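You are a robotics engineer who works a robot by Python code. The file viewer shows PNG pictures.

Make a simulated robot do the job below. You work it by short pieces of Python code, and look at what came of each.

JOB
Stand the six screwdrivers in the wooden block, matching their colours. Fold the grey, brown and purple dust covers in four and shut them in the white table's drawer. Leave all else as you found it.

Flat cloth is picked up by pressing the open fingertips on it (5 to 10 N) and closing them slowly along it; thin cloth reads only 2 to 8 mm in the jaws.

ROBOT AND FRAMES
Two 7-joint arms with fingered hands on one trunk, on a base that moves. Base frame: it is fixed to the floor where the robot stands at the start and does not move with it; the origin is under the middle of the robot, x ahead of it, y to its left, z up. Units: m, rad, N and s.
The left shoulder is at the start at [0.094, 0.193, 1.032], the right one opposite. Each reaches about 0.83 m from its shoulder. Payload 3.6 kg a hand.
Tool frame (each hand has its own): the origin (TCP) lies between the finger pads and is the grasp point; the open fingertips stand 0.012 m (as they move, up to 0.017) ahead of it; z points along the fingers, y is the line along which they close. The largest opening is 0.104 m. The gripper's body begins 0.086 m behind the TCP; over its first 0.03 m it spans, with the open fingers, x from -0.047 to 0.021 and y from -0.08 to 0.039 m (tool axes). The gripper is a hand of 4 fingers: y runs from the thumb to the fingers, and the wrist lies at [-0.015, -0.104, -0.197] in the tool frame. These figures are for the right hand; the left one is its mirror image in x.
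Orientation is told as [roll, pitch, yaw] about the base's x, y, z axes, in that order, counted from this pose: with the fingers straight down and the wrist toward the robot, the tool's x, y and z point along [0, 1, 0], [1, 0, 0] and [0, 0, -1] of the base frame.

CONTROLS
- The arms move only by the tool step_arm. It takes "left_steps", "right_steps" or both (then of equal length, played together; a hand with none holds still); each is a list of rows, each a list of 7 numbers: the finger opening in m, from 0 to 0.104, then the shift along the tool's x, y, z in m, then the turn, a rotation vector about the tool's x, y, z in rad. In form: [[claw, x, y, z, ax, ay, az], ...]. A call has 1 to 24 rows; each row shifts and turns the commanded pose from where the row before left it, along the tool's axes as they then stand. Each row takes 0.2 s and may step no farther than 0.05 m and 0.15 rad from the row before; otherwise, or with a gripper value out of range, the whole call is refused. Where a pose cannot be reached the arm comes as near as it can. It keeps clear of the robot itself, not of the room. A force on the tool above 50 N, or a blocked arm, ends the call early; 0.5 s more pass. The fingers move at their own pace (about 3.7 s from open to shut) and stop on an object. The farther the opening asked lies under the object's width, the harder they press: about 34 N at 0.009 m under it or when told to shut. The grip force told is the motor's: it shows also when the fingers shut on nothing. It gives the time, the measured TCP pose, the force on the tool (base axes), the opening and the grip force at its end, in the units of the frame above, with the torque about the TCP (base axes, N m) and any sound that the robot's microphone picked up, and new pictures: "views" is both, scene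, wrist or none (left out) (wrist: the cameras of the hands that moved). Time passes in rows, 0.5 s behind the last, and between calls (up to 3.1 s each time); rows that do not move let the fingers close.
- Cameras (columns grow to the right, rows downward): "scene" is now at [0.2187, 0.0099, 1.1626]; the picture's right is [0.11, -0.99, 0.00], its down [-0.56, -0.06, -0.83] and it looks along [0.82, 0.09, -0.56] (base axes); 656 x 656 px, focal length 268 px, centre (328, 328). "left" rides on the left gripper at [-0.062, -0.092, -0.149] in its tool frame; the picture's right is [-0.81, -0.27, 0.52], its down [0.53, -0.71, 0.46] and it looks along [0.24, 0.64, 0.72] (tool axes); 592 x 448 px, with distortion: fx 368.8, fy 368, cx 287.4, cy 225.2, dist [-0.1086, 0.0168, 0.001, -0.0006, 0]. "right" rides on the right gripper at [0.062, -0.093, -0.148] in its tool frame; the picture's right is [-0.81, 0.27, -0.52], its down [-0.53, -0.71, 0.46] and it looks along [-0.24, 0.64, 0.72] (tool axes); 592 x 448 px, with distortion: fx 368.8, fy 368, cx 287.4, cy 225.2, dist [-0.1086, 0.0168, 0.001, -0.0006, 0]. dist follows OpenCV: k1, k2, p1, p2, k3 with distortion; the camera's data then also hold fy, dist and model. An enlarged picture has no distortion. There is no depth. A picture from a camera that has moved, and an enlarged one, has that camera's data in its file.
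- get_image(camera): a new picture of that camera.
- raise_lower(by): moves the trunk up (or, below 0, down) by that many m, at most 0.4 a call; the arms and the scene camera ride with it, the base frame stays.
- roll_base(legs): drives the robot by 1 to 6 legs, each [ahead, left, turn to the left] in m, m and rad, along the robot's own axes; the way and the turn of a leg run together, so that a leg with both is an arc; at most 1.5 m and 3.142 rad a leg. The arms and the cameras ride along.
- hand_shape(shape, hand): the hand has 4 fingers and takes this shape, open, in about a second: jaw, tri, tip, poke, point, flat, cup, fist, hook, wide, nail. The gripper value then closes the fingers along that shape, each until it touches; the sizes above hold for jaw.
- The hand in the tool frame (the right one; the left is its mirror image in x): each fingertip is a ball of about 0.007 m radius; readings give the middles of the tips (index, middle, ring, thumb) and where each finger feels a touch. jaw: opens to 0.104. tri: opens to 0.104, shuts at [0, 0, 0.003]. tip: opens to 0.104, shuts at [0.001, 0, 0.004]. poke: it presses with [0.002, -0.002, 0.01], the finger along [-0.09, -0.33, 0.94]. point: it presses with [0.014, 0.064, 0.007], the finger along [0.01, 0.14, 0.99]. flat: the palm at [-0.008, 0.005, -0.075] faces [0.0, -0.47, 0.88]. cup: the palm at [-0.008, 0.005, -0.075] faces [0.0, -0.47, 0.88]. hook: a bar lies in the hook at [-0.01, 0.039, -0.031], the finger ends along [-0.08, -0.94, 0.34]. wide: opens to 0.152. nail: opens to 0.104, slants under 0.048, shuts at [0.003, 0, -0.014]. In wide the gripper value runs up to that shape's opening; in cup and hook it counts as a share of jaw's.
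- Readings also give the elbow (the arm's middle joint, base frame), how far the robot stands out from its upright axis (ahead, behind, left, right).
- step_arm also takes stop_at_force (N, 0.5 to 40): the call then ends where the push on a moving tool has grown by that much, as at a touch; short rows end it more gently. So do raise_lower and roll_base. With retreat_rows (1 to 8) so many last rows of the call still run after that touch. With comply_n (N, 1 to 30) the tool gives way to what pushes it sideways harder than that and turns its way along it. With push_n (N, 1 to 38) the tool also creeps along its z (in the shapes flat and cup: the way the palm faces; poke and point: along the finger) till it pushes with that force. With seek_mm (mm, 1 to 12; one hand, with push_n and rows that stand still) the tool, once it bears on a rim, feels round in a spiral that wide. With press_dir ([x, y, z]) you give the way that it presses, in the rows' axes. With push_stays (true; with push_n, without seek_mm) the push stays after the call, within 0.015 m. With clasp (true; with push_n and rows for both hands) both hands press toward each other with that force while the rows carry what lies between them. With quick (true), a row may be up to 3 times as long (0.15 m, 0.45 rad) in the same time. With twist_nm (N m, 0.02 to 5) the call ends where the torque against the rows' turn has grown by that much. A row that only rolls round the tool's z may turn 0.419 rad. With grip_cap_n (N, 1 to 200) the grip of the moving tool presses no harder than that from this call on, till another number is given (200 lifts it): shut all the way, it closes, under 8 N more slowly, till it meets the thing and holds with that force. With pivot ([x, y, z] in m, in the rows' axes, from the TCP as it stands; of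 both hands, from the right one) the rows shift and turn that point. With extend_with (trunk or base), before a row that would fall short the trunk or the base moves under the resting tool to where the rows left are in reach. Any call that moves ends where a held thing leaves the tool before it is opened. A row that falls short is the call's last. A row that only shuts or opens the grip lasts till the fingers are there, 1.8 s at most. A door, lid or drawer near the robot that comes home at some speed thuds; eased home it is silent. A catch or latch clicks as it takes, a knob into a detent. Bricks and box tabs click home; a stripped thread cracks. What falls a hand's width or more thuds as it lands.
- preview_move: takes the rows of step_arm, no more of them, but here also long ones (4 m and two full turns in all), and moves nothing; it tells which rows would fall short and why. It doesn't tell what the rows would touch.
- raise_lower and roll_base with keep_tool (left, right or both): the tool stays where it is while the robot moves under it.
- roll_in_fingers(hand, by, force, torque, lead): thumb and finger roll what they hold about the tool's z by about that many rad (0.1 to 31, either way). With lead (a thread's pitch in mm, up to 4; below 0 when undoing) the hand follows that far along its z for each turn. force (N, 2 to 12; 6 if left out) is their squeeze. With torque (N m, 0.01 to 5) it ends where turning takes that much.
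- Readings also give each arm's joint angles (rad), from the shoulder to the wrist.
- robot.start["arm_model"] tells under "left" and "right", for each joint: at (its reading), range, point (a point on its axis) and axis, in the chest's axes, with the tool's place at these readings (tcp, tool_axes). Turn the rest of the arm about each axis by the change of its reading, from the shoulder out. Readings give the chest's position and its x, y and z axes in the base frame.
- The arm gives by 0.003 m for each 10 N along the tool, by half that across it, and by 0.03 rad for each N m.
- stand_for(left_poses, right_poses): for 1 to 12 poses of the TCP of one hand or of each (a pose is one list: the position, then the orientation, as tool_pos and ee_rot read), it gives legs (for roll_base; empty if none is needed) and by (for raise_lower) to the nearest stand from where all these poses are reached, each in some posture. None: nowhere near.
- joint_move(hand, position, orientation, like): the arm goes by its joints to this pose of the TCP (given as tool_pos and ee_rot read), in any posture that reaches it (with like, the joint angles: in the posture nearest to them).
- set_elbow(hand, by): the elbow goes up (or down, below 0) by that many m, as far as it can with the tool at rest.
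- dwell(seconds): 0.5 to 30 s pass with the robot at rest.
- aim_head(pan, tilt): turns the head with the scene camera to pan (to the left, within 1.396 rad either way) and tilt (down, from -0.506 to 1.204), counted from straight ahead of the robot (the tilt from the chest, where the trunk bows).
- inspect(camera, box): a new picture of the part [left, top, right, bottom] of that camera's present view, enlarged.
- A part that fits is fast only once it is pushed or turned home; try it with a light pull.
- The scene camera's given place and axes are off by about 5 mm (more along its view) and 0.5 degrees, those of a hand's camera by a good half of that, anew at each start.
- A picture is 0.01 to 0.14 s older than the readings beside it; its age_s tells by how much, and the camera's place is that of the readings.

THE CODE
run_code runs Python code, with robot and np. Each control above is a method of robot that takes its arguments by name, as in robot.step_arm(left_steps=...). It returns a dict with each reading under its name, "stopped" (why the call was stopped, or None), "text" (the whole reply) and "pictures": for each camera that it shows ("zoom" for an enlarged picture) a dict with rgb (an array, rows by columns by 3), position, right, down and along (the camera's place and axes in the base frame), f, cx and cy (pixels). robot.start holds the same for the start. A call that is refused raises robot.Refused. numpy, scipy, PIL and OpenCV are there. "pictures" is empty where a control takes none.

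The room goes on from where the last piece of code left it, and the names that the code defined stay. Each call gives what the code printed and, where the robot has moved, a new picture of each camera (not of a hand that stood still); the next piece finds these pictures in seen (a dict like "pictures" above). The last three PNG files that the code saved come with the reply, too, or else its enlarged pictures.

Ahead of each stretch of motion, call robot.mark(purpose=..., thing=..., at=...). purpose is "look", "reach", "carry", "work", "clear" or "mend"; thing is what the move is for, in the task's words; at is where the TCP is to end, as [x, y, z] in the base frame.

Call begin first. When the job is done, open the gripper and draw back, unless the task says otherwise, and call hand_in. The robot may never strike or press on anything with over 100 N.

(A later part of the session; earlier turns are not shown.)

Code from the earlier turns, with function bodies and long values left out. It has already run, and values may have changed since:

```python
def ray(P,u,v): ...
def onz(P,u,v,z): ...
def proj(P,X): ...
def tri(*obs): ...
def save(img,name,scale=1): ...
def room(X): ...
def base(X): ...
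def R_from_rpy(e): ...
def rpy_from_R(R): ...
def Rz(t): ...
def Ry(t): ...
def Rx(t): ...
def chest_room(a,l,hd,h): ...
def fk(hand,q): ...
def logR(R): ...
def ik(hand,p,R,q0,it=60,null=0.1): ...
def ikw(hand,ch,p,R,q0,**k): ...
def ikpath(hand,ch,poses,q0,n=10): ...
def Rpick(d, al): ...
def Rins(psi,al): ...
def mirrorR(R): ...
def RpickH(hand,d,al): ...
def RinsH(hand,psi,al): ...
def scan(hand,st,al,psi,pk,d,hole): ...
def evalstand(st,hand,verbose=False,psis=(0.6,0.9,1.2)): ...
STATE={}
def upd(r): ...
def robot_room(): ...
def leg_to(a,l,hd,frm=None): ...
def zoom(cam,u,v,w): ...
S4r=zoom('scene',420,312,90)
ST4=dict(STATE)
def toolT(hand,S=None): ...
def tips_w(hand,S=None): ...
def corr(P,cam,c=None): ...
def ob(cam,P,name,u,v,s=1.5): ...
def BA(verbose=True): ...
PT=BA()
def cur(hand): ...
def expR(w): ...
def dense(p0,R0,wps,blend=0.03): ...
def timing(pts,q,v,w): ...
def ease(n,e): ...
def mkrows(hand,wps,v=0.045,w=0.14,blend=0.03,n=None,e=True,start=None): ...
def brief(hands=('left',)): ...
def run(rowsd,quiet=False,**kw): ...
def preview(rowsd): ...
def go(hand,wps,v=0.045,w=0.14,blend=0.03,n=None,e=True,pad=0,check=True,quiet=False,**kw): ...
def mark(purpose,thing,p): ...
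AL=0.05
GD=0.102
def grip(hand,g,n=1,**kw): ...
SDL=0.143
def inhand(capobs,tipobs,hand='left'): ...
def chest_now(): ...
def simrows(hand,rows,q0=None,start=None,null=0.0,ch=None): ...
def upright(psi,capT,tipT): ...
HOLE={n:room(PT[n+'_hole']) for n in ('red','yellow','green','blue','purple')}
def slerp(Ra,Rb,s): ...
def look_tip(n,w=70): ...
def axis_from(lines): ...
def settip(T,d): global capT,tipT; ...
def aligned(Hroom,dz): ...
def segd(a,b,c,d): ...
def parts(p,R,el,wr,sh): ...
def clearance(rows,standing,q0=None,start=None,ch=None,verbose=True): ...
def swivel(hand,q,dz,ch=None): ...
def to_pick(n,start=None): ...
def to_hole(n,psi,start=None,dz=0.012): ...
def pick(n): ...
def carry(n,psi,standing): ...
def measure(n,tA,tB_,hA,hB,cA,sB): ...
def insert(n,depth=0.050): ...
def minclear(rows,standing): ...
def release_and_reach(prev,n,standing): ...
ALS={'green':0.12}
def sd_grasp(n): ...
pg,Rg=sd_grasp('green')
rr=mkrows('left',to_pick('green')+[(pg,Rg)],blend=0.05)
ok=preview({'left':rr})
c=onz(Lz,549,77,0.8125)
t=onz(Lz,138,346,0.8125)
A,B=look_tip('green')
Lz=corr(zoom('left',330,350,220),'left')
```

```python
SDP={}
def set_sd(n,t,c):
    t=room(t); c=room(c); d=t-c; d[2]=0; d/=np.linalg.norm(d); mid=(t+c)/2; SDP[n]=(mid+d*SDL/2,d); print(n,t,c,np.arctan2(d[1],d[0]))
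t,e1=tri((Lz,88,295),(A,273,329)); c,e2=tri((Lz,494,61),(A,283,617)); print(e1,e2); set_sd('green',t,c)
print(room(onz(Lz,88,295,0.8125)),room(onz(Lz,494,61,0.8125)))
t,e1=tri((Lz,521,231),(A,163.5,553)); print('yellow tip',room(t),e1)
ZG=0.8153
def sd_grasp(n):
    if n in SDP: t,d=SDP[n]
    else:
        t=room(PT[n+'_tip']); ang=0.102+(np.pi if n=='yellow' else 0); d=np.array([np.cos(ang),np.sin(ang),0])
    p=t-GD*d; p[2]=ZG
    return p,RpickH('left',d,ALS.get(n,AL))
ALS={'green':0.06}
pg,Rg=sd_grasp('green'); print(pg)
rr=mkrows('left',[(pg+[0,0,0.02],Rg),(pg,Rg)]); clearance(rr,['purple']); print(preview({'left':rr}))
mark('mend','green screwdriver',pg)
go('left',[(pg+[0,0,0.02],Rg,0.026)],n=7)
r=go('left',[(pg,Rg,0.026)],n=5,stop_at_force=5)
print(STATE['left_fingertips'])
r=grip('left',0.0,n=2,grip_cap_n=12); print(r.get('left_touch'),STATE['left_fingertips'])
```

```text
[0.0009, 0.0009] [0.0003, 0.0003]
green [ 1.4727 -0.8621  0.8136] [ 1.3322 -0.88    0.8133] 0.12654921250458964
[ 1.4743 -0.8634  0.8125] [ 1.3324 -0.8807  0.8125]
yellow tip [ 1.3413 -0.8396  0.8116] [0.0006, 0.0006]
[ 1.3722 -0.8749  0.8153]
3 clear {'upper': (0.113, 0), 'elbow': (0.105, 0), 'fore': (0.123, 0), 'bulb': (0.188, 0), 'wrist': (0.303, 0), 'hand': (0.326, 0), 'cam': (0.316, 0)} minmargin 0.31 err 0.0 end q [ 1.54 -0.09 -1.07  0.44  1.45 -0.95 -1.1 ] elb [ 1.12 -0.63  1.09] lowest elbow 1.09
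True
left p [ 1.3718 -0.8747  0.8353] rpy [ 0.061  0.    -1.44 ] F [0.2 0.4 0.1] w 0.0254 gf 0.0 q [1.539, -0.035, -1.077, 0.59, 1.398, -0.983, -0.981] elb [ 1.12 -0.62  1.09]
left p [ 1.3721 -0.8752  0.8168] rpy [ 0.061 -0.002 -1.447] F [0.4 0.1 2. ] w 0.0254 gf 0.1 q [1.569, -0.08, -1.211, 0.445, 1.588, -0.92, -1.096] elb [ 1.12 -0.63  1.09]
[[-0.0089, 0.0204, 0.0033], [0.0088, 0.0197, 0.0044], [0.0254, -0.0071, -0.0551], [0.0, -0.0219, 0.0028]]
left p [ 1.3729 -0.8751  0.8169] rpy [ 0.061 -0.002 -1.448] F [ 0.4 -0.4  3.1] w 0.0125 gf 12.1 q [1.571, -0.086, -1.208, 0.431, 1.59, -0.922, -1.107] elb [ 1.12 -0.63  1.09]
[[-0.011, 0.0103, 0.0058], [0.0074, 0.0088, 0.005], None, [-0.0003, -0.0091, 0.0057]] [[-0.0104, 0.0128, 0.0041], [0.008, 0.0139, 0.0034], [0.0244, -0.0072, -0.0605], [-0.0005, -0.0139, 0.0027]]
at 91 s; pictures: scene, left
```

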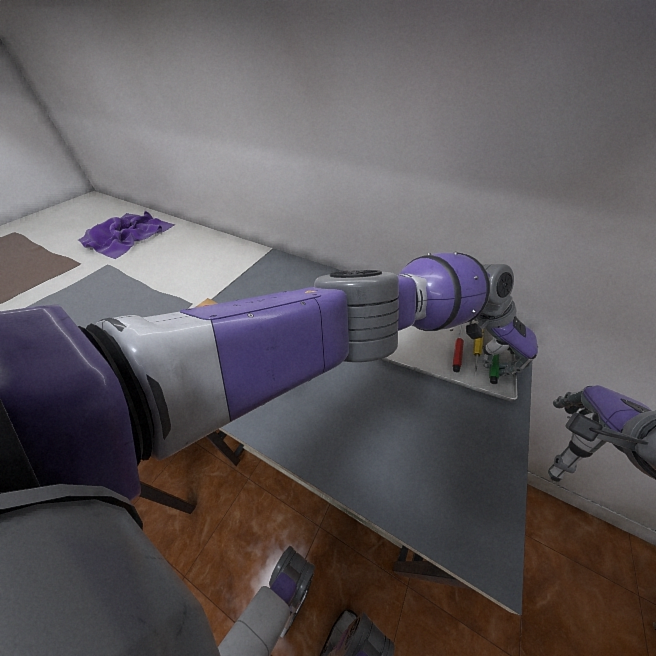

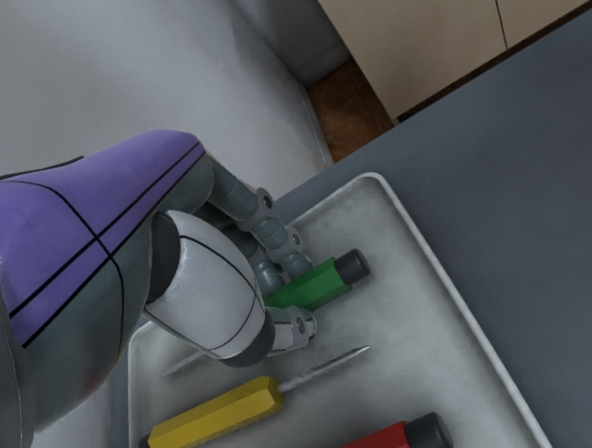

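```python
tipT=np.array([0.102,-0.001,0.013]); capT=np.array([-0.040,0.001,0.004])
def carry_rows(n,psi):
    p0,R0=cur('left'); p1=p0+[0,0,0.025]
    return mkrows('left',[(p1,R0)],n=3,e=False)+mkrows('left',to_hole(n,psi,start=(p1,R0)),blend=0.05,w=0.13,start=(p1,R0))
for psi in (1.0,0.8):
    rows=carry_rows('green',psi); o=clearance(rows,['purple','orange','blue'])
    print(np.array([x[1] for x in o[8::3]]).round(2)); print(preview({'left':rows}))
```

```text
26 clear {'upper': (0.091, 6), 'elbow': (0.083, 6), 'fore': (0.1, 6), 'bulb': (0.107, 8), 'wrist': (0.105, 14), 'hand': (0.07, 25), 'cam': (0.17, 15)} minmargin 0.0 err 0.163 end q [ 2.67  2.4  -2.43  1.73  2.84 -0.65 -0.39] elb [ 0.71 -0.31  1.06] lowest elbow 1.06
[[ 1.49  0.8  -1.02  1.65  1.7  -0.88 -0.29]
 [ 1.25  1.2  -0.8   1.89  2.03 -0.68 -0.24]
 [ 0.74  1.6  -0.6   1.96  2.86 -0.44 -0.99]
 [ 2.52  1.95 -2.31  1.99  2.86 -0.51 -0.66]
 [ 2.49  2.22 -2.21  1.97  2.86 -0.55 -0.38]
 [ 2.56  2.37 -2.3   1.84  2.86 -0.6  -0.3 ]]
True
27 clear {'upper': (0.09, 6), 'elbow': (0.082, 6), 'fore': (0.099, 6), 'bulb': (0.102, 8), 'wrist': (0.102, 16), 'hand': (0.066, 26), 'cam': (0.165, 14)} minmargin 0.0 err 0.207 end q [ 2.66  2.54 -2.42  1.9   2.8  -0.4  -0.4 ] elb [ 0.68 -0.34  1.04] lowest elbow 1.04
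[[ 1.48  0.8  -1.04  1.68  1.63 -0.82 -0.25]
 [ 1.26  1.2  -0.84  1.95  1.91 -0.58 -0.15]
 [ 0.71  1.59 -0.58  2.05  2.86 -0.28 -1.15]
 [ 2.57  1.99 -2.37  2.11  2.86 -0.31 -0.71]
 [ 2.49  2.26 -2.26  2.12  2.86 -0.32 -0.5 ]
 [ 2.43  2.44 -2.18  2.1   2.86 -0.28 -0.24]
 [ 2.66  2.54 -2.42  1.9   2.8  -0.4  -0.4 ]]
True
at 91 s; pictures: scene
```

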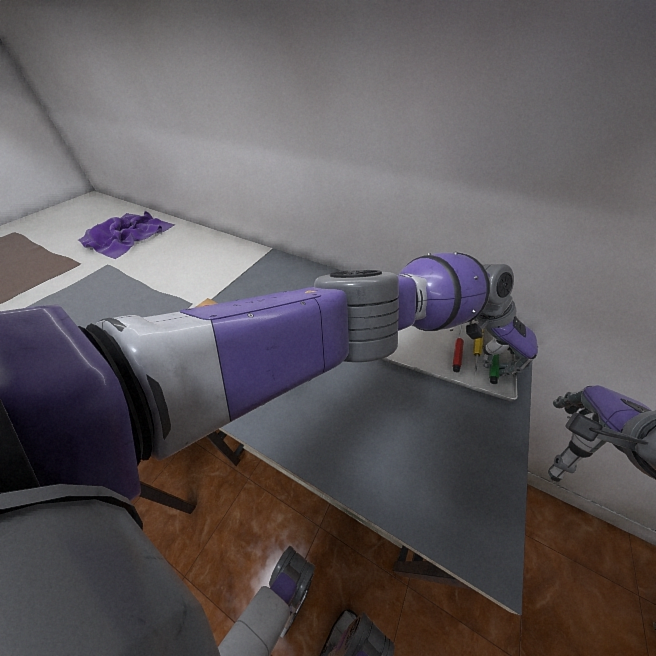

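```python
p0,R0=cur('left'); p1=p0+[0,0,0.025]; wp=to_hole('green',1.0); p2=np.array([1.345,-0.80,0.98]); R2=slerp(R0,wp[-1][1],0.15)
r1=mkrows('left',[(p1,R0)],n=3,e=False)+mkrows('left',[(p1+[0,0,0.03],R0),(p2,R2)],start=(p1,R0)); o=clearance(r1,['purple','orange','blue'])
for dz in (-0.05,-0.08):
    q=swivel('left',o[-1][1],dz); r2=mkrows('left',wp[1:],start=(p2,R2),blend=0.05,w=0.13); clearance(r2,['purple','orange','blue'],q0=q,start=(p2,R2))
mark('carry','green screwdriver',wp[-1][0])
r=run({'left':r1}); print(r.get('left_touch'))
```

```text
8 clear {'upper': (0.094, 5), 'elbow': (0.086, 5), 'fore': (0.104, 5), 'bulb': (0.141, 7), 'wrist': (0.25, 7), 'hand': (0.273, 7), 'cam': (0.271, 7)} minmargin 0.35 err 0.0 end q [ 1.6   0.51 -1.13  1.38  1.59 -0.96 -0.4 ] elb [ 1.12 -0.45  1.11] lowest elbow 1.09
19 clear {'upper': (0.054, 0), 'elbow': (0.046, 0), 'fore': (0.064, 0), 'bulb': (0.085, 2), 'wrist': (0.1, 8), 'hand': (0.07, 18), 'cam': (0.17, 8)} minmargin 0.52 err 0.0 end q [-0.18  0.5   0.85  1.73  2.23 -0.87  0.04] elb [ 0.73 -0.37  0.98] lowest elbow 0.98
19 clear {'upper': (0.039, 1), 'elbow': (0.031, 1), 'fore': (0.044, 1), 'bulb': (0.06, 5), 'wrist': (0.1, 8), 'hand': (0.07, 18), 'cam': (0.17, 8)} minmargin 0.52 err 0.0 end q [ 0.15  0.29  1.07  1.73  1.82 -1.22  0.24] elb [ 0.79 -0.43  0.93] lowest elbow 0.93
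left p [ 1.3445 -0.7998  0.9791] rpy [-0.112 -0.208 -1.202] F [ 0.5  0.2 -0.1] w 0.0117 gf 11.7 q [1.662, 0.525, -1.234, 1.381, 1.665, -0.901, -0.405] elb [ 1.13 -0.45  1.13]
[[-0.0098, 0.0082, 0.0038], [0.0079, 0.0087, 0.0055], None, [0.0001, -0.0092, 0.0052]]
at 93 s; pictures: scene, left
```

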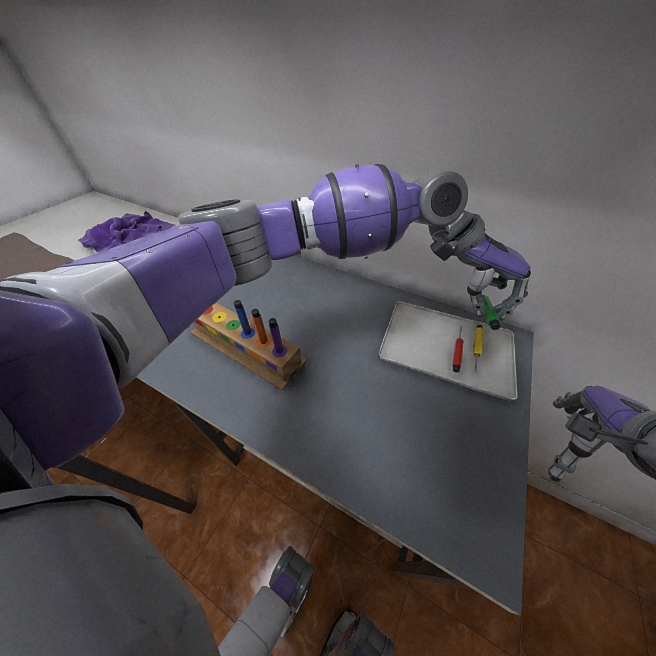

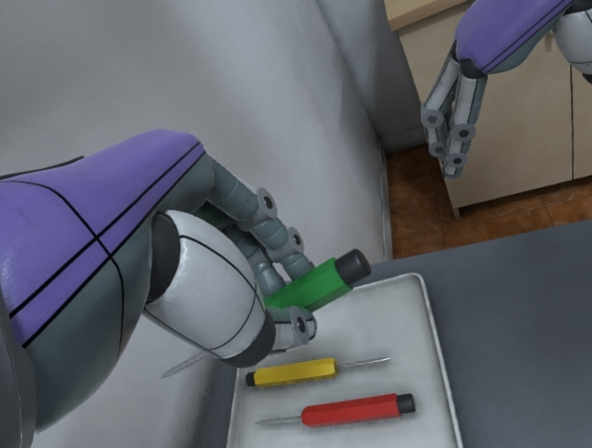

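```python
Ly=corr(zoom('left',330,385,220),'left')
upd(robot.set_elbow(hand='left',by=-0.075)); brief()
rows=mkrows('left',wp[1:],blend=0.05,w=0.13); clearance(rows,['purple','orange','blue'])
assert minclear(rows,['purple','orange','blue'])>0.02 and preview({'left':rows})
r=run({'left':rows}); print(r.get('left_touch'))
A,B=look_tip('green')
```

```text
left p [ 1.3445 -0.8     0.9785] rpy [-0.112 -0.208 -1.202] F [0.1 0.3 0. ] w 0.0121 gf 12.0 q [1.386, 0.354, -0.721, 1.377, 1.306, -1.223, -0.438] elb [ 1.11 -0.49  1.06]
19 clear {'upper': (0.048, 0), 'elbow': (0.04, 0), 'fore': (0.058, 0), 'bulb': (0.08, 2), 'wrist': (0.1, 8), 'hand': (0.07, 18), 'cam': (0.17, 8)} minmargin 0.52 err 0.0 end q [-0.11  0.45  0.9   1.73  2.13 -0.94  0.11] elb [ 0.74 -0.38  0.97] lowest elbow 0.97
left p [ 1.1642 -0.3206  0.9757] rpy [-1.51  -0.019  0.573] F [ 0.   0.2 -0.6] w 0.0113 gf 11.8 q [-0.059, 0.405, 0.927, 1.73, 2.065, -0.988, 0.129] elb [ 0.75 -0.39  0.96]
[[-0.0092, 0.0082, 0.0042], [0.0092, 0.0082, 0.0063], None, [0.0, -0.0098, 0.0047]]
pred scene tip [374.4 449. ] hole [380.7 465.7] cap [247.8 138.4]
pred left tip [330.8 200. ] hole [277.3 228.3]
at 99 s; pictures: scene, left, 160_zoom.png, 166_zoom.png, 167_zoom.png
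```

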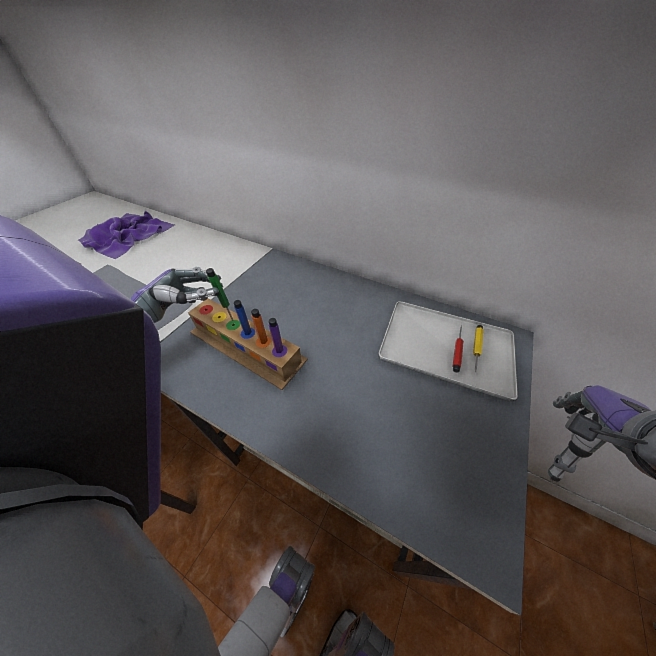

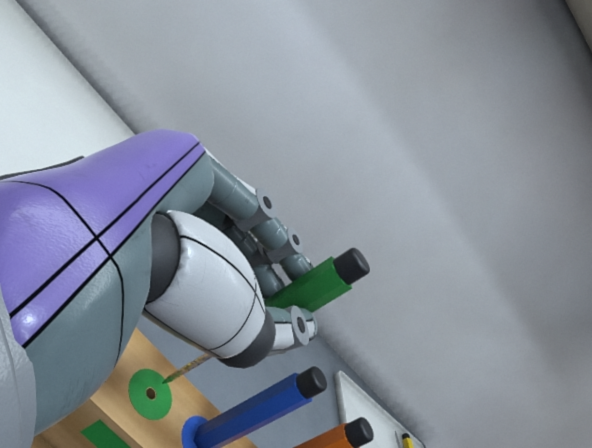

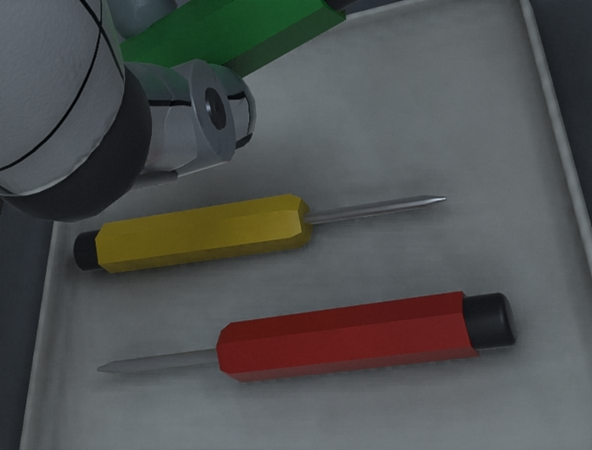

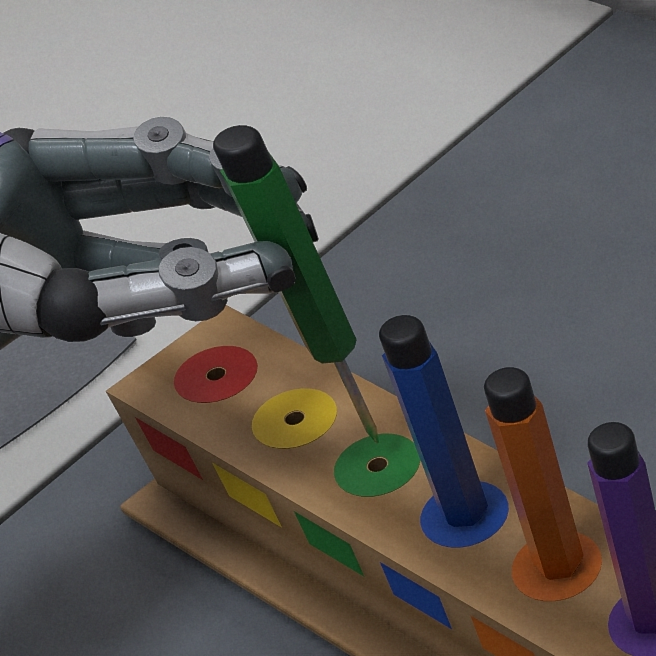

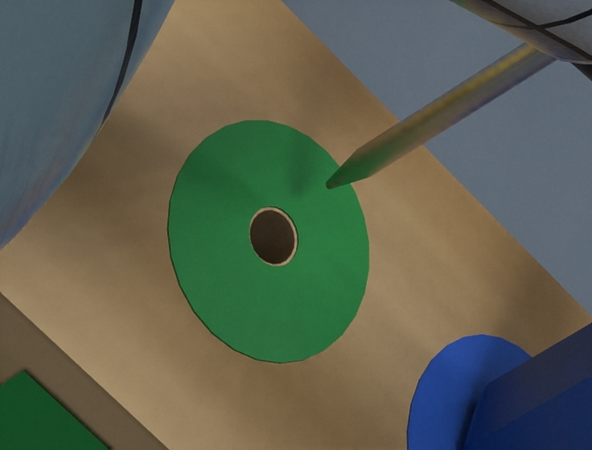

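```python
measure('green',(377,442),(327,186),(377.5,464.5),(273,236),(236,138),(541,53))
p,R=cur('left'); off=p+R@tipT-HOLE['green']
if np.linalg.norm(off[:2])<0.005:
    r=insert('green',0.050); A,B=look_tip('green')
```

```text
T [ 1.1711 -0.3245  0.8728] [0.0007, 0.0007] H [ 1.1677 -0.3247  0.8638] [0.0006, 0.0006] tip-hole [0.0035 0.0002 0.009 ] axis [-0.0494 -0.005   0.9988]
in hand [0.1023 0.0018 0.0133] [-0.0402 -0.0018  0.0014]
left p [ 1.1651 -0.3202  0.9172] rpy [-1.491  0.024  0.573] F [0.  0.  0.4] w 0.0113 gf 12.0 q [-0.019, 0.384, 0.862, 1.581, 2.065, -1.021, 0.003] elb [ 0.75 -0.4   0.95]
tip depth [-0.0004 -0.0002 -0.0497]
pred scene tip [368.4 429.8] hole [335.4 346.6] cap [258.6 162.3]
pred left tip [174.2 299.1] hole [447.3 126. ]
at 102 s; pictures: scene, left, 172_zoom.png, 173_zoom.png
```

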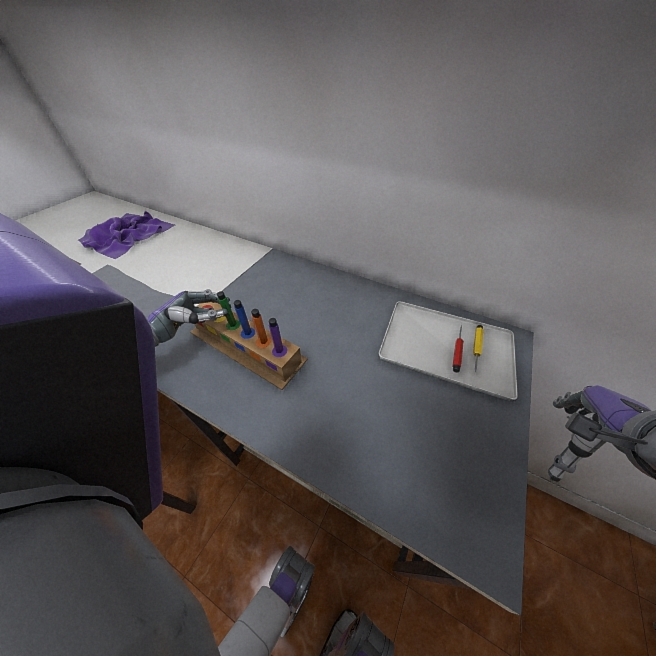

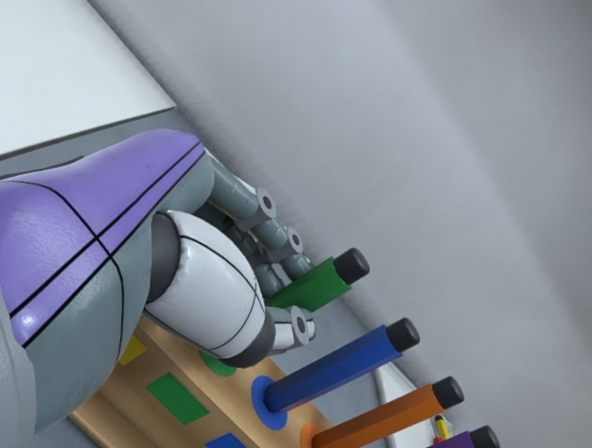

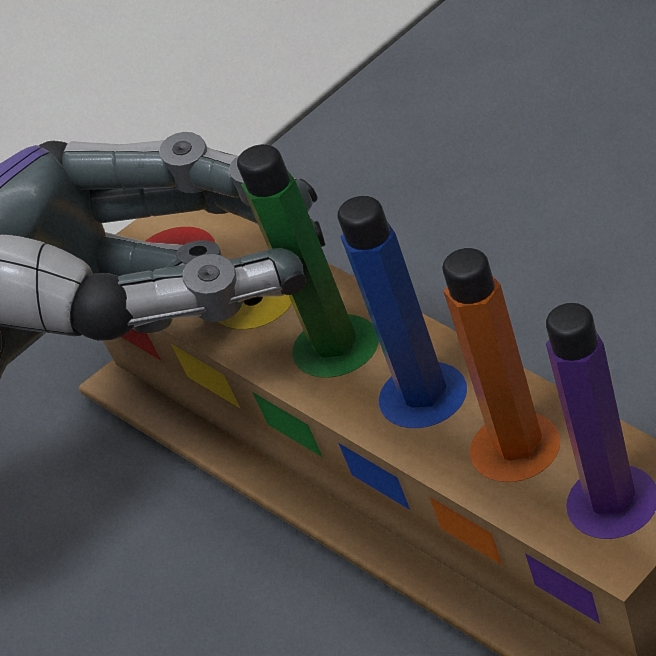

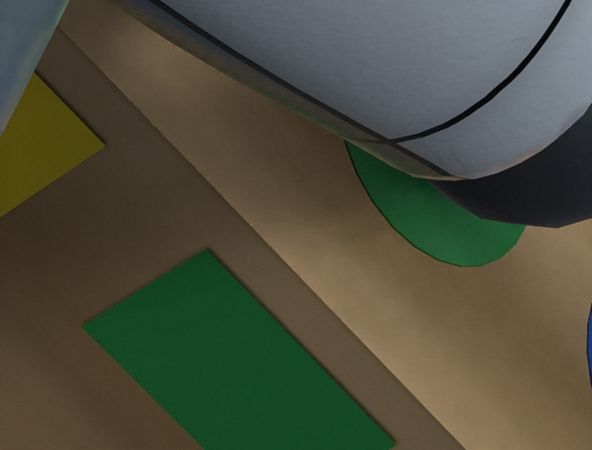

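```python
Zw=corr(zoom('scene',570,480,170),'scene')
Q=corr(S4r,'scene'); p,R=toolT('right',ST4)
print('optical centre px',proj(Q,p+R@[0.062,-0.093,-0.148]))
for u,v in [(187,210),(187,315),(313,210),(305,320),(270,258)]:
    print([ (R.T@(onz(Q,u,v,z)-p)).round(3) for z in (1.06,1.075)])
Zb2=corr(zoom('scene',500,340,110),'scene')
```

```text
optical centre px [[235.0811 275.4182]]
[array([ 0.067, -0.078, -0.147]), array([ 0.073, -0.092, -0.162])]
[array([ 0.071, -0.101, -0.147]), array([ 0.076, -0.113, -0.162])]
[array([ 0.046, -0.078, -0.147]), array([ 0.053, -0.092, -0.162])]
[array([ 0.052, -0.102, -0.147]), array([ 0.058, -0.114, -0.162])]
[array([ 0.055, -0.089, -0.147]), array([ 0.062, -0.102, -0.162])]
at 102 s; pictures: 175_zoom.png, 176_zoom.png
```

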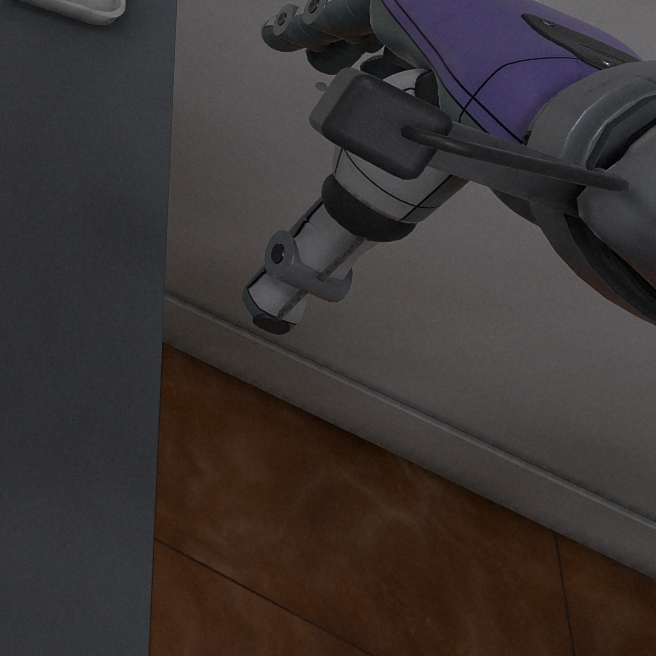

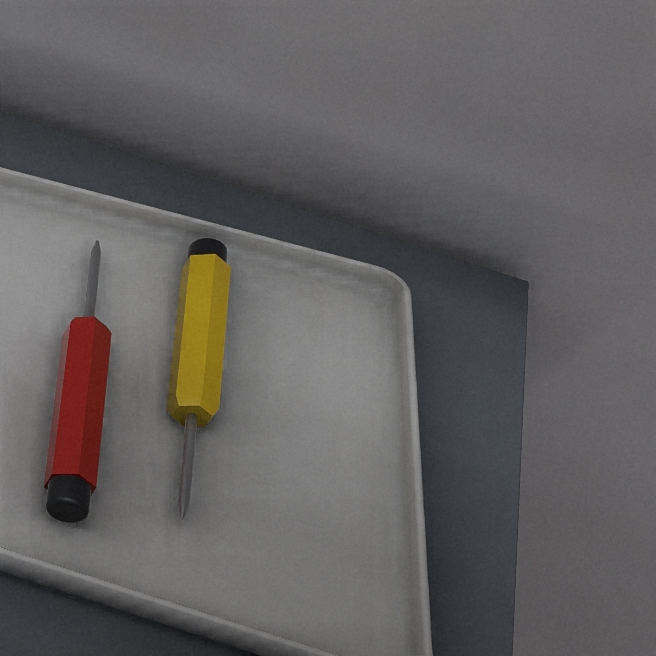

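```python
print('baseboard foot',room(onz(Zw,165,343,0)),room(onz(Zw,655,580,0)))
print('bench BR',room(onz(Zb2,528,281,0.802)),'bench back',room(onz(Zb2,300,208,0.802)))
Sf=corr(robot.get_image(camera='scene')['pictures']['scene'],'scene')
print('bench FR',room(onz(Sf,520,613,0.802)),'front',room(onz(Sf,165,395,0.802)),'leg',room(onz(Sf,400,575,0)),room(onz(Sf,236,465,0)))
t,e1=tri((Ly,446,199),(Zb2,183,519)); b,e2=tri((Ly,307,218),(Zb2,191,414)); print(e1,e2,room(t),room(b))
c=onz(Ly,77,250,room(t)[2]); print(room(c),room(onz(Zb2,208,251,0.8125))); set_sd('yellow',t,c)
t,e1=tri((Ly,97,369),(Zb2,98,240)); c,e2=tri((Ly,510,319),(Zb2,68,508)); print(e1,e2); set_sd('red',t,c)
def ygrasp(gd,al,dyaw=0):
    t,d=SDP['yellow']; p=t-gd*d; p[2]=ZG; return p,RpickH('left',Rz(dyaw)@d,al)
for gd,al,dy in [(0.102,0.05,0),(0.095,0,0),(0.09,-0.04,0),(0.09,0.0,-0.06)]:
    p,R=ygrasp(gd,al,dy); print(gd,al,dy,p,'cam a',(p+R@[-0.079,-0.116,-0.165])[0].round(3))
p,R=ygrasp(0.092,-0.02)
for st in [(0.79,-0.85,-0.45),(0.80,-0.88,-0.3),(0.80,-0.92,-0.3),(0.80,-0.97,-0.15),(0.80,-1.0,-0.1),(0.79,-0.92,-0.45)]:
    q,e,m,pts=ikw('left',chest_room(*st,0.18),p,R,[1.6,0.4,-1.3,0.7,0.9,-1.7,2.2],it=50); print(st,q.round(2),round(e,3),round(m,2),pts[3].round(2))
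```

```text
baseboard foot [ 1.5453 -1.3403  0.    ] [ 1.5447 -1.7737  0.    ]
bench BR [ 1.5391 -0.9516  0.802 ] bench back [ 1.539  -0.8627  0.802 ]
bench FR [ 0.9893 -0.9504  0.802 ] front [ 0.9841 -0.2796  0.802 ] leg [ 1.0056 -0.9473  0.    ] [ 1.0071 -0.1807  0.    ]
[0.0008, 0.0008] [0.0011, 0.0011] [ 1.3428 -0.8409  0.8098] [ 1.3907 -0.8357  0.8135]
[ 1.4908 -0.8318  0.8098] [ 1.4818 -0.8284  0.8125]
yellow [ 1.3428 -0.8409  0.8098] [ 1.4908 -0.8318  0.8098] -3.0806310883624057
[0.0009, 0.0009] [0.0007, 0.0007]
red [ 1.4699 -0.7881  0.8101] [ 1.325  -0.8021  0.8131] 0.09631533208105206
0.102 0.05 0 [ 1.4473 -0.8345  0.8153] cam a 1.541
0.095 0 0 [ 1.4403 -0.8349  0.8153] cam a 1.526
0.09 -0.04 0 [ 1.4353 -0.8352  0.8153] cam a 1.515
0.09 0.0 -0.06 [ 1.4353 -0.8352  0.8153] cam a 1.514
(0.79, -0.85, -0.45) [ 1.62  0.33 -1.46  0.69  0.94 -1.78  2.47] 0.0 0.23 [ 1.22 -0.76  1.1 ]
(0.8, -0.88, -0.3) [ 1.61  0.16 -1.4   0.58  0.8  -1.76  2.38] 0.0 0.24 [ 1.2  -0.78  1.1 ]
(0.8, -0.92, -0.3) [ 1.62  0.32 -1.48  0.77  0.9  -1.77  2.43] 0.0 0.24 [ 1.21 -0.77  1.1 ]
(0.8, -0.97, -0.15) [ 1.6   0.16 -1.36  0.59  0.71 -1.71  2.25] 0.0 0.3 [ 1.18 -0.81  1.09]
(0.8, -1.0, -0.1) [ 1.59  0.14 -1.33  0.55  0.66 -1.68  2.19] 0.0 0.33 [ 1.17 -0.83  1.09]
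(0.79, -0.92, -0.45) [ 1.62  0.57 -1.53  0.95  1.   -1.77  2.52] 0.0 0.24 [ 1.22 -0.75  1.11]
at 102 s; pictures: none, as the robot has not moved
```

```python
SDP['yellow']=(np.array([1.3415,-0.840,0.812]),-np.array([np.cos(0.085),np.sin(0.085),0]))
pgy,Rgy=ygrasp(0.095,0.0)
def Rdown(yaw): return R_from_rpy([0,0,yaw])
ST1=robot_room(); ST2=(0.79,-0.92,-0.35)
def ride(p,R,s0,s1):
    Q=Rz(s1[2]-s0[2]); return Q@(p-[s0[0],s0[1],0])+[s1[0],s1[1],0],Q@R
p,R=cur('left'); back=p-R[:,2]*0.022+[0,0,0.004]
stand=['purple','orange','blue','green']
for yaw,pm in [(0.6,[1.30,-0.55,1.03]),(1.0,[1.30,-0.53,1.02])]:
    pm=np.array(pm); Rm=Rdown(yaw)
    w1=[(back,R,0.026),(back+[0,0,0.13],R),(pm+[-0.04,0.08,0.03],slerp(R,Rm,0.6)),(pm,Rm)]
    r1=mkrows('left',w1,blend=0.05); o=clearance(r1,stand); print(preview({'left':r1}))
    s=ride(pm,Rm,ST1,ST2); ch2=chest_room(*ST2,0.18); print('after ride',s[0])
    r2=mkrows('left',[(pgy+[-0.02,0,0.09],Rgy),(pgy+[0,0,0.02],Rgy),(pgy,Rgy)],start=s); o2=clearance(r2,stand,q0=o[-1][1],start=s,ch=ch2)
    print(np.array([x[1] for x in o2[::2]]).round(2))
```

```text
16 clear {'upper': (0.304, 11), 'elbow': (0.297, 11), 'fore': (0.184, 6), 'bulb': (0.202, 0), 'wrist': (0.169, 6), 'hand': (0.048, 0), 'cam': (0.161, 0)} minmargin 0.18 err 0.0 end q [-0.58  2.32  0.91  2.03  1.18 -1.39  1.92] elb [ 1.07 -0.36  1.32] lowest elbow 0.96
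True
after ride [ 1.3556 -0.8697  1.03  ]
13 clear {'upper': (0.287, 12), 'elbow': (0.279, 12), 'fore': (0.297, 12), 'bulb': (0.335, 12), 'wrist': (0.424, 12), 'hand': (0.4, 7), 'cam': (0.528, 0)} minmargin 0.0 err 0.139 end q [-1.15  2.57  1.    0.88  1.51 -1.54  2.56] elb [ 1.22 -0.71  1.19] lowest elbow 1.19
[[-0.59  2.34  0.91  2.01  1.2  -1.42  1.99]
 [-0.68  2.43  0.9   1.88  1.25 -1.5   2.2 ]
 [-0.77  2.5   0.91  1.71  1.34 -1.55  2.36]
 [-0.88  2.57  0.92  1.51  1.43 -1.6   2.49]
 [-1.02  2.57  1.03  1.28  1.47 -1.69  2.59]
 [-1.15  2.57  1.1   0.99  1.45 -1.66  2.58]
 [-1.15  2.57  1.    0.88  1.51 -1.54  2.56]]
16 clear {'upper': (0.294, 15), 'elbow': (0.292, 12), 'fore': (0.186, 0), 'bulb': (0.202, 0), 'wrist': (0.171, 0), 'hand': (0.049, 0), 'cam': (0.161, 0)} minmargin 0.16 err 0.0 end q [-0.65  2.39  0.94  1.92  1.29 -1.58  2.21] elb [ 1.08 -0.38  1.31] lowest elbow 0.96
True
after ride [ 1.3604 -0.8502  1.02  ]
10 clear {'upper': (0.287, 9), 'elbow': (0.279, 9), 'fore': (0.297, 9), 'bulb': (0.335, 9), 'wrist': (0.424, 9), 'hand': (0.396, 2), 'cam': (0.532, 9)} minmargin 0.0 err 0.139 end q [-1.15  2.57  1.    0.88  1.51 -1.54  2.56] elb [ 1.22 -0.71  1.19] lowest elbow 1.19
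[[-0.68  2.41  0.94  1.87  1.31 -1.59  2.27]
 [-0.79  2.5   0.94  1.68  1.39 -1.62  2.43]
 [-0.92  2.57  0.96  1.44  1.47 -1.65  2.55]
 [-1.11  2.57  1.09  1.13  1.48 -1.73  2.62]
 [-1.15  2.57  1.04  0.91  1.48 -1.59  2.56]]
at 102 s; pictures: scene
```

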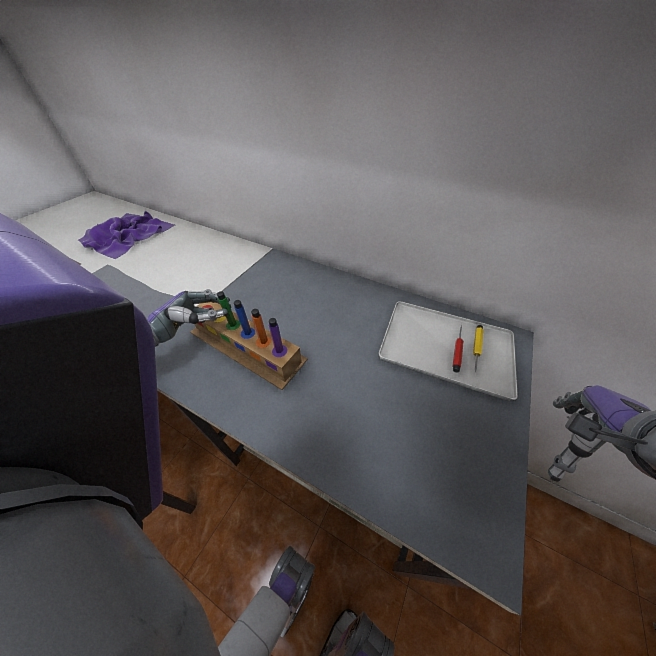

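```python
ch1=chest_now(); ch2=chest_room(*ST2,0.18)
capY=np.array([-0.047,0,0.004]); tipY=np.array([0.096,0,0.006])
for yaw,pm,ym in [(-0.6,[1.32,-0.58,0.95],-1.2),(-0.2,[1.33,-0.58,0.95],-1.2),(0.2,[1.34,-0.58,0.93],-1.2)]:
    pm=np.array(pm); Rm=Rdown(yaw); print('yaw',yaw)
    w1=[(back,R,0.026),(back+[0,0,0.12],R),(np.array([1.29,-0.52,1.02]),slerp(R,Rdown(ym),0.75)),(pm,Rm)]
    r1=mkrows('left',w1,blend=0.05); o=clearance(r1,stand)
    s=ride(pm,Rm,ST1,ST2); print('after ride',s[0])
    r2=mkrows('left',[(pgy+[-0.02,0,0.07],Rgy),(pgy+[0,0,0.02],Rgy),(pgy,Rgy)],start=s); o2=clearance(r2,stand,q0=o[-1][1],start=s,ch=ch2)
    r3=mkrows('left',[(pgy+[-0.01,0,0.06],Rgy),s],start=(pgy,Rgy)); o3=clearance(r3,stand,q0=o2[-1][1],start=(pgy,Rgy),ch=ch2)
    Ri=upright(1.0,capY,tipY); ph=HOLE['yellow']+[0,0,0.012]-Ri@tipY
    r4=mkrows('left',[(np.array([1.29,-0.52,1.06]),slerp(Ri,Rdown(ym),0.75)),(np.r_[ph[:2],1.075],Ri),(ph,Ri),(ph-[0,0,0.06],Ri)],start=(pm,Rm),blend=0.05); o4=clearance(r4,stand,q0=o3[-1][1],start=(pm,Rm))
```

```text
yaw -0.6
20 clear {'upper': (0.113, 19), 'elbow': (0.105, 19), 'fore': (0.094, 19), 'bulb': (0.078, 19), 'wrist': (0.101, 10), 'hand': (0.049, 0), 'cam': (0.152, 17)} minmargin 0.66 err 0.0 end q [ 1.12  0.86 -0.58  1.86  1.01 -1.28  0.14] elb [ 1.02 -0.34  1.06] lowest elbow 0.96
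after ride [ 1.3678 -0.9036  0.95  ]
21 clear {'upper': (0.108, 2), 'elbow': (0.1, 2), 'fore': (0.118, 2), 'bulb': (0.23, 0), 'wrist': (0.359, 0), 'hand': (0.382, 0), 'cam': (0.422, 0)} minmargin 0.0 err 0.074 end q [ 1.36  0.21 -0.56  0.73  0.02 -1.91  2.11] elb [ 1.18 -0.8   1.04] lowest elbow 1.01
21 clear {'upper': (0.114, 16), 'elbow': (0.106, 16), 'fore': (0.124, 16), 'bulb': (0.232, 18), 'wrist': (0.359, 18), 'hand': (0.382, 18), 'cam': (0.417, 20)} minmargin 0.0 err 0.05 end q [ 1.24  0.95 -0.77  1.86  1.08 -1.18  0.21] elb [ 1.14 -0.59  1.09] lowest elbow 1.03
20 clear {'upper': (0.144, 0), 'elbow': (0.136, 0), 'fore': (0.124, 0), 'bulb': (0.102, 0), 'wrist': (0.136, 7), 'hand': (0.066, 19), 'cam': (0.159, 0)} minmargin 0.0 err 0.101 end q [ 2.95  2.41 -2.57  1.31  2.8  -0.93 -0.45] elb [ 0.76 -0.32  1.01] lowest elbow 1.01
yaw -0.2
22 clear {'upper': (0.099, 21), 'elbow': (0.091, 21), 'fore': (0.089, 21), 'bulb': (0.074, 21), 'wrist': (0.101, 10), 'hand': (0.049, 0), 'cam': (0.153, 10)} minmargin 0.58 err 0.0 end q [ 1.14  0.8  -0.63  1.92  0.72 -1.42  0.61] elb [ 1.03 -0.36  1.05] lowest elbow 0.96
after ride [ 1.3776 -0.906   0.95  ]
18 clear {'upper': (0.12, 0), 'elbow': (0.112, 0), 'fore': (0.13, 0), 'bulb': (0.25, 0), 'wrist': (0.382, 0), 'hand': (0.401, 14), 'cam': (0.465, 0)} minmargin 0.0 err 0.07 end q [ 1.39  0.26 -0.73  0.73  0.2  -1.9   2.18] elb [ 1.18 -0.79  1.05] lowest elbow 1.02
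18 clear {'upper': (0.141, 15), 'elbow': (0.133, 15), 'fore': (0.151, 15), 'bulb': (0.255, 17), 'wrist': (0.38, 17), 'hand': (0.403, 17), 'cam': (0.461, 17)} minmargin 0.0 err 0.043 end q [ 1.43  0.97 -1.05  1.92  0.84 -1.24  0.8 ] elb [ 1.16 -0.59  1.12] lowest elbow 1.05
22 clear {'upper': (0.152, 0), 'elbow': (0.144, 0), 'fore': (0.133, 0), 'bulb': (0.111, 0), 'wrist': (0.135, 9), 'hand': (0.066, 21), 'cam': (0.163, 21)} minmargin 0.0 err 0.094 end q [ 2.95  2.41 -2.57  1.31  2.8  -0.93 -0.45] elb [ 0.76 -0.32  1.01] lowest elbow 1.01
yaw 0.2
24 clear {'upper': (0.076, 23), 'elbow': (0.068, 23), 'fore': (0.066, 23), 'bulb': (0.059, 23), 'wrist': (0.102, 10), 'hand': (0.049, 0), 'cam': (0.153, 9)} minmargin 0.39 err 0.0 end q [ 1.14  0.68 -0.69  1.87  0.44 -1.61  0.97] elb [ 1.04 -0.39  1.03] lowest elbow 0.96
after ride [ 1.3873 -0.9084  0.93  ]
15 clear {'upper': (0.143, 0), 'elbow': (0.135, 0), 'fore': (0.153, 0), 'bulb': (0.278, 0), 'wrist': (0.411, 0), 'hand': (0.401, 11), 'cam': (0.502, 0)} minmargin 0.0 err 0.072 end q [ 1.38  0.24 -0.67  0.73  0.14 -1.91  2.15] elb [ 1.18 -0.8   1.05] lowest elbow 1.02
15 clear {'upper': (0.146, 14), 'elbow': (0.138, 14), 'fore': (0.156, 14), 'bulb': (0.276, 14), 'wrist': (0.407, 14), 'hand': (0.406, 1), 'cam': (0.498, 14)} minmargin 0.0 err 0.047 end q [ 1.36  0.82 -1.    1.88  0.59 -1.51  1.17] elb [ 1.17 -0.63  1.08] lowest elbow 1.05
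25 clear {'upper': (0.115, 0), 'elbow': (0.107, 0), 'fore': (0.105, 0), 'bulb': (0.084, 0), 'wrist': (0.136, 12), 'hand': (0.066, 24), 'cam': (0.163, 24)} minmargin 0.0 err 0.094 end q [ 2.95  2.41 -2.57  1.31  2.8  -0.93 -0.45] elb [ 0.76 -0.32  1.01] lowest elbow 1.01
at 102 s; pictures: none, as the robot has not moved
```

```python
for yaw,pm,ym in [(0.3,[1.33,-0.57,0.94],y) for y in (-0.9,-0.7,-0.5,-0.3)]:
    pm=np.array(pm); Rm=Rdown(yaw); print('ym',ym)
    w1=[(back,R,0.026),(back+[0,0,0.12],R),(np.array([1.29,-0.50,1.03]),slerp(R,Rdown(ym),0.75)),(pm,Rm)]
    r1=mkrows('left',w1,blend=0.05); o=clearance(r1,stand,verbose=False); print('  ',len(r1),o[-1][1].round(2),o[-1][4].round(2))
    s=ride(pm,Rm,ST1,ST2)
    r2=mkrows('left',[(pgy+[-0.015,0,0.06],Rgy),(pgy+[0,0,0.02],Rgy),(pgy,Rgy)],start=s); o2=clearance(r2,stand,q0=o[-1][1],start=s,ch=ch2,verbose=False); print('  ',min(x[3] for x in o2).round(2),o2[-1][1].round(2),o2[-1][4].round(2))
    r3=mkrows('left',[(pgy+[-0.015,0,0.06],Rgy),s],start=(pgy,Rgy)); o3=clearance(r3,stand,q0=o2[-1][1],start=(pgy,Rgy),ch=ch2,verbose=False)
    r4=mkrows('left',[(np.array([1.29,-0.50,1.06]),slerp(Ri,Rdown(ym-0.3),0.75)),(np.r_[ph[:2],1.075],Ri),(ph,Ri),(ph-[0,0,0.06],Ri)],start=(pm,Rm),blend=0.05); o4=clearance(r4,stand,q0=o3[-1][1],start=(pm,Rm))
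```

```text
ym -0.9
   22 [ 1.2   0.74 -0.76  1.92  0.47 -1.68  1.12] [ 1.05 -0.38  1.05]
   0.0 [ 1.44  0.3  -0.9   0.73  0.38 -1.88  2.24] [ 1.19 -0.79  1.06]
25 clear {'upper': (0.143, 0), 'elbow': (0.135, 0), 'fore': (0.128, 0), 'bulb': (0.106, 0), 'wrist': (0.14, 12), 'hand': (0.066, 24), 'cam': (0.163, 24)} minmargin 0.0 err 0.086 end q [ 2.95  2.41 -2.57  1.31  2.8  -0.93 -0.45] elb [ 0.76 -0.32  1.01] lowest elbow 1.01
ym -0.7
   20 [ 1.21  0.75 -0.78  1.92  0.48 -1.67  1.13] [ 1.05 -0.37  1.05]
   0.0 [ 1.45  0.31 -0.94  0.73  0.42 -1.88  2.26] [ 1.19 -0.78  1.06]
24 clear {'upper': (0.145, 0), 'elbow': (0.137, 0), 'fore': (0.13, 0), 'bulb': (0.108, 0), 'wrist': (0.141, 12), 'hand': (0.066, 23), 'cam': (0.163, 23)} minmargin 0.0 err 0.049 end q [ 2.95  2.41 -2.57  1.31  2.8  -0.93 -0.45] elb [ 0.76 -0.32  1.01] lowest elbow 1.01
ym -0.5
   19 [-0.65  2.47  0.64  1.92  0.98 -0.95  1.91] [ 1.1  -0.4   1.31]
   0.0 [-1.15  2.57  1.    0.88  1.51 -1.55  2.56] [ 1.22 -0.71  1.19]
22 clear {'upper': (0.246, 0), 'elbow': (0.238, 0), 'fore': (0.159, 10), 'bulb': (0.151, 0), 'wrist': (0.144, 10), 'hand': (0.066, 21), 'cam': (0.163, 21)} minmargin 0.0 err 0.0 end q [-0.2   0.74  0.55  1.31  2.83 -0.92 -0.47] elb [ 0.76 -0.32  1.02] lowest elbow 1.02
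ym -0.3
   18 [-0.65  2.47  0.64  1.92  0.98 -0.95  1.91] [ 1.1  -0.4   1.31]
   0.0 [-1.15  2.57  1.    0.88  1.51 -1.55  2.56] [ 1.22 -0.71  1.19]
21 clear {'upper': (0.247, 0), 'elbow': (0.239, 0), 'fore': (0.163, 10), 'bulb': (0.152, 0), 'wrist': (0.148, 10), 'hand': (0.066, 20), 'cam': (0.163, 20)} minmargin 0.2 err 0.0 end q [-0.13  0.66  0.63  1.31  2.64 -0.96 -0.35] elb [ 0.76 -0.33  1.  ] lowest elbow 1.0
at 102 s; pictures: none, as the robot has not moved
```

```python
pm=np.array([1.33,-0.57,0.95]); Rm=Rdown(0.2)
w1=[(back,R,0.026),(back+[0,0,0.12],R),(np.array([1.29,-0.51,1.03]),slerp(R,Rdown(-1.1),0.75)),(pm,Rm)]
r1=mkrows('left',w1,blend=0.05); o=clearance(r1,stand); assert preview({'left':r1}) and minclear(r1,stand)>0.03
mark('clear','green screwdriver',w1[1][0]); grip('left',0.028,n=1,quiet=True)
mark('reach','yellow screwdriver',pgy)
r=run({'left':r1})
assert not r['stopped'] and room(STATE['left_elbow'])[2]>1.02
r=upd(robot.roll_base(legs=[leg_to(*ST2)])); print(r['stopped'],robot_room()); brief()
for dz in (0,0.05,0.08,0.11):
    q=swivel('left',STATE['left_joint angles'],dz)
    r2=mkrows('left',[(pgy+[-0.015,0,0.06],Rgy),(pgy+[0,0,0.02],Rgy),(pgy,Rgy)]); print(dz,q.round(2)); o2=clearance(r2,stand,q0=q)
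print(preview({'left':r2}))
```

```text
23 clear {'upper': (0.087, 22), 'elbow': (0.079, 22), 'fore': (0.084, 22), 'bulb': (0.074, 22), 'wrist': (0.112, 9), 'hand': (0.049, 0), 'cam': (0.161, 0)} minmargin 0.36 err 0.0 end q [ 1.18  0.75 -0.71  1.94  0.51 -1.64  1.01] elb [ 1.04 -0.37  1.05] lowest elbow 0.96
left p [ 1.3304 -0.5694  0.9489] rpy [0.005 0.002 0.204] F [0.2 0.1 0.3] w 0.0254 gf 0.0 q [1.162, 0.73, -0.677, 1.934, 0.492, -1.658, 0.984] elb [ 1.04 -0.38  1.04]
stopped in leg 1: the robot was blocked (the scanner: something stands in the base's way); the commanded pose is now the measured one [ 0.7722 -0.7862 -0.181 ]
left p [ 1.3538 -0.6655  0.9492] rpy [0.005 0.002 0.128] F [ 0.4 -0.1  0.1] w 0.0254 gf 0.1 q [1.162, 0.728, -0.677, 1.934, 0.492, -1.658, 0.983] elb [ 1.08 -0.45  1.04]
0 [ 1.16  0.73 -0.68  1.93  0.49 -1.66  0.98]
14 clear {'upper': (0.038, 1), 'elbow': (0.03, 1), 'fore': (0.048, 1), 'bulb': (0.112, 0), 'wrist': (0.235, 0), 'hand': (0.234, 0), 'cam': (0.312, 0)} minmargin 0.01 err 0.079 end q [ 1.49 -0.21 -0.65  0.44 -0.06 -1.87  2.25] elb [ 1.12 -0.74  1.09] lowest elbow 1.03
0.05 [ 1.36  0.86 -0.97  1.93  0.63 -1.55  1.16]
14 clear {'upper': (0.062, 2), 'elbow': (0.054, 2), 'fore': (0.072, 2), 'bulb': (0.123, 0), 'wrist': (0.235, 0), 'hand': (0.234, 0), 'cam': (0.312, 0)} minmargin 0.04 err 0.08 end q [ 1.55 -0.17 -0.95  0.43  0.23 -1.86  2.3 ] elb [ 1.13 -0.73  1.09] lowest elbow 1.07
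0.08 [ 1.52  0.91 -1.18  1.93  0.69 -1.47  1.25]
14 clear {'upper': (0.087, 2), 'elbow': (0.079, 2), 'fore': (0.097, 2), 'bulb': (0.133, 0), 'wrist': (0.235, 0), 'hand': (0.234, 0), 'cam': (0.312, 0)} minmargin 0.07 err 0.081 end q [ 1.59 -0.14 -1.14  0.43  0.43 -1.85  2.34] elb [ 1.14 -0.73  1.1 ] lowest elbow 1.09
0.11 [ 1.68  0.94 -1.39  1.93  0.75 -1.4   1.34]
14 clear {'upper': (0.114, 3), 'elbow': (0.106, 3), 'fore': (0.124, 3), 'bulb': (0.144, 0), 'wrist': (0.235, 0), 'hand': (0.234, 0), 'cam': (0.312, 0)} minmargin 0.12 err 0.08 end q [ 1.64 -0.13 -1.33  0.43  0.64 -1.82  2.37] elb [ 1.14 -0.73  1.11] lowest elbow 1.11
PREVIEW left hand would fall short: row 11, 12, 13, 14 (row 11: the arm is stretched; short by 0.017 m and 0.122 rad; the last pose is in reach with the trunk moved by -0.3 m; with extend_with the robot looks for a place from which the rows are in reach)
left fingertips at the last pose, as now bent (base frame): [[1.05, -1.281, 0.811], [1.033, -1.275, 0.811], [1.009, -1.297, 0.87], [1.03, -1.317, 0.812]]
False
at 112 s; pictures: scene, right, left
```

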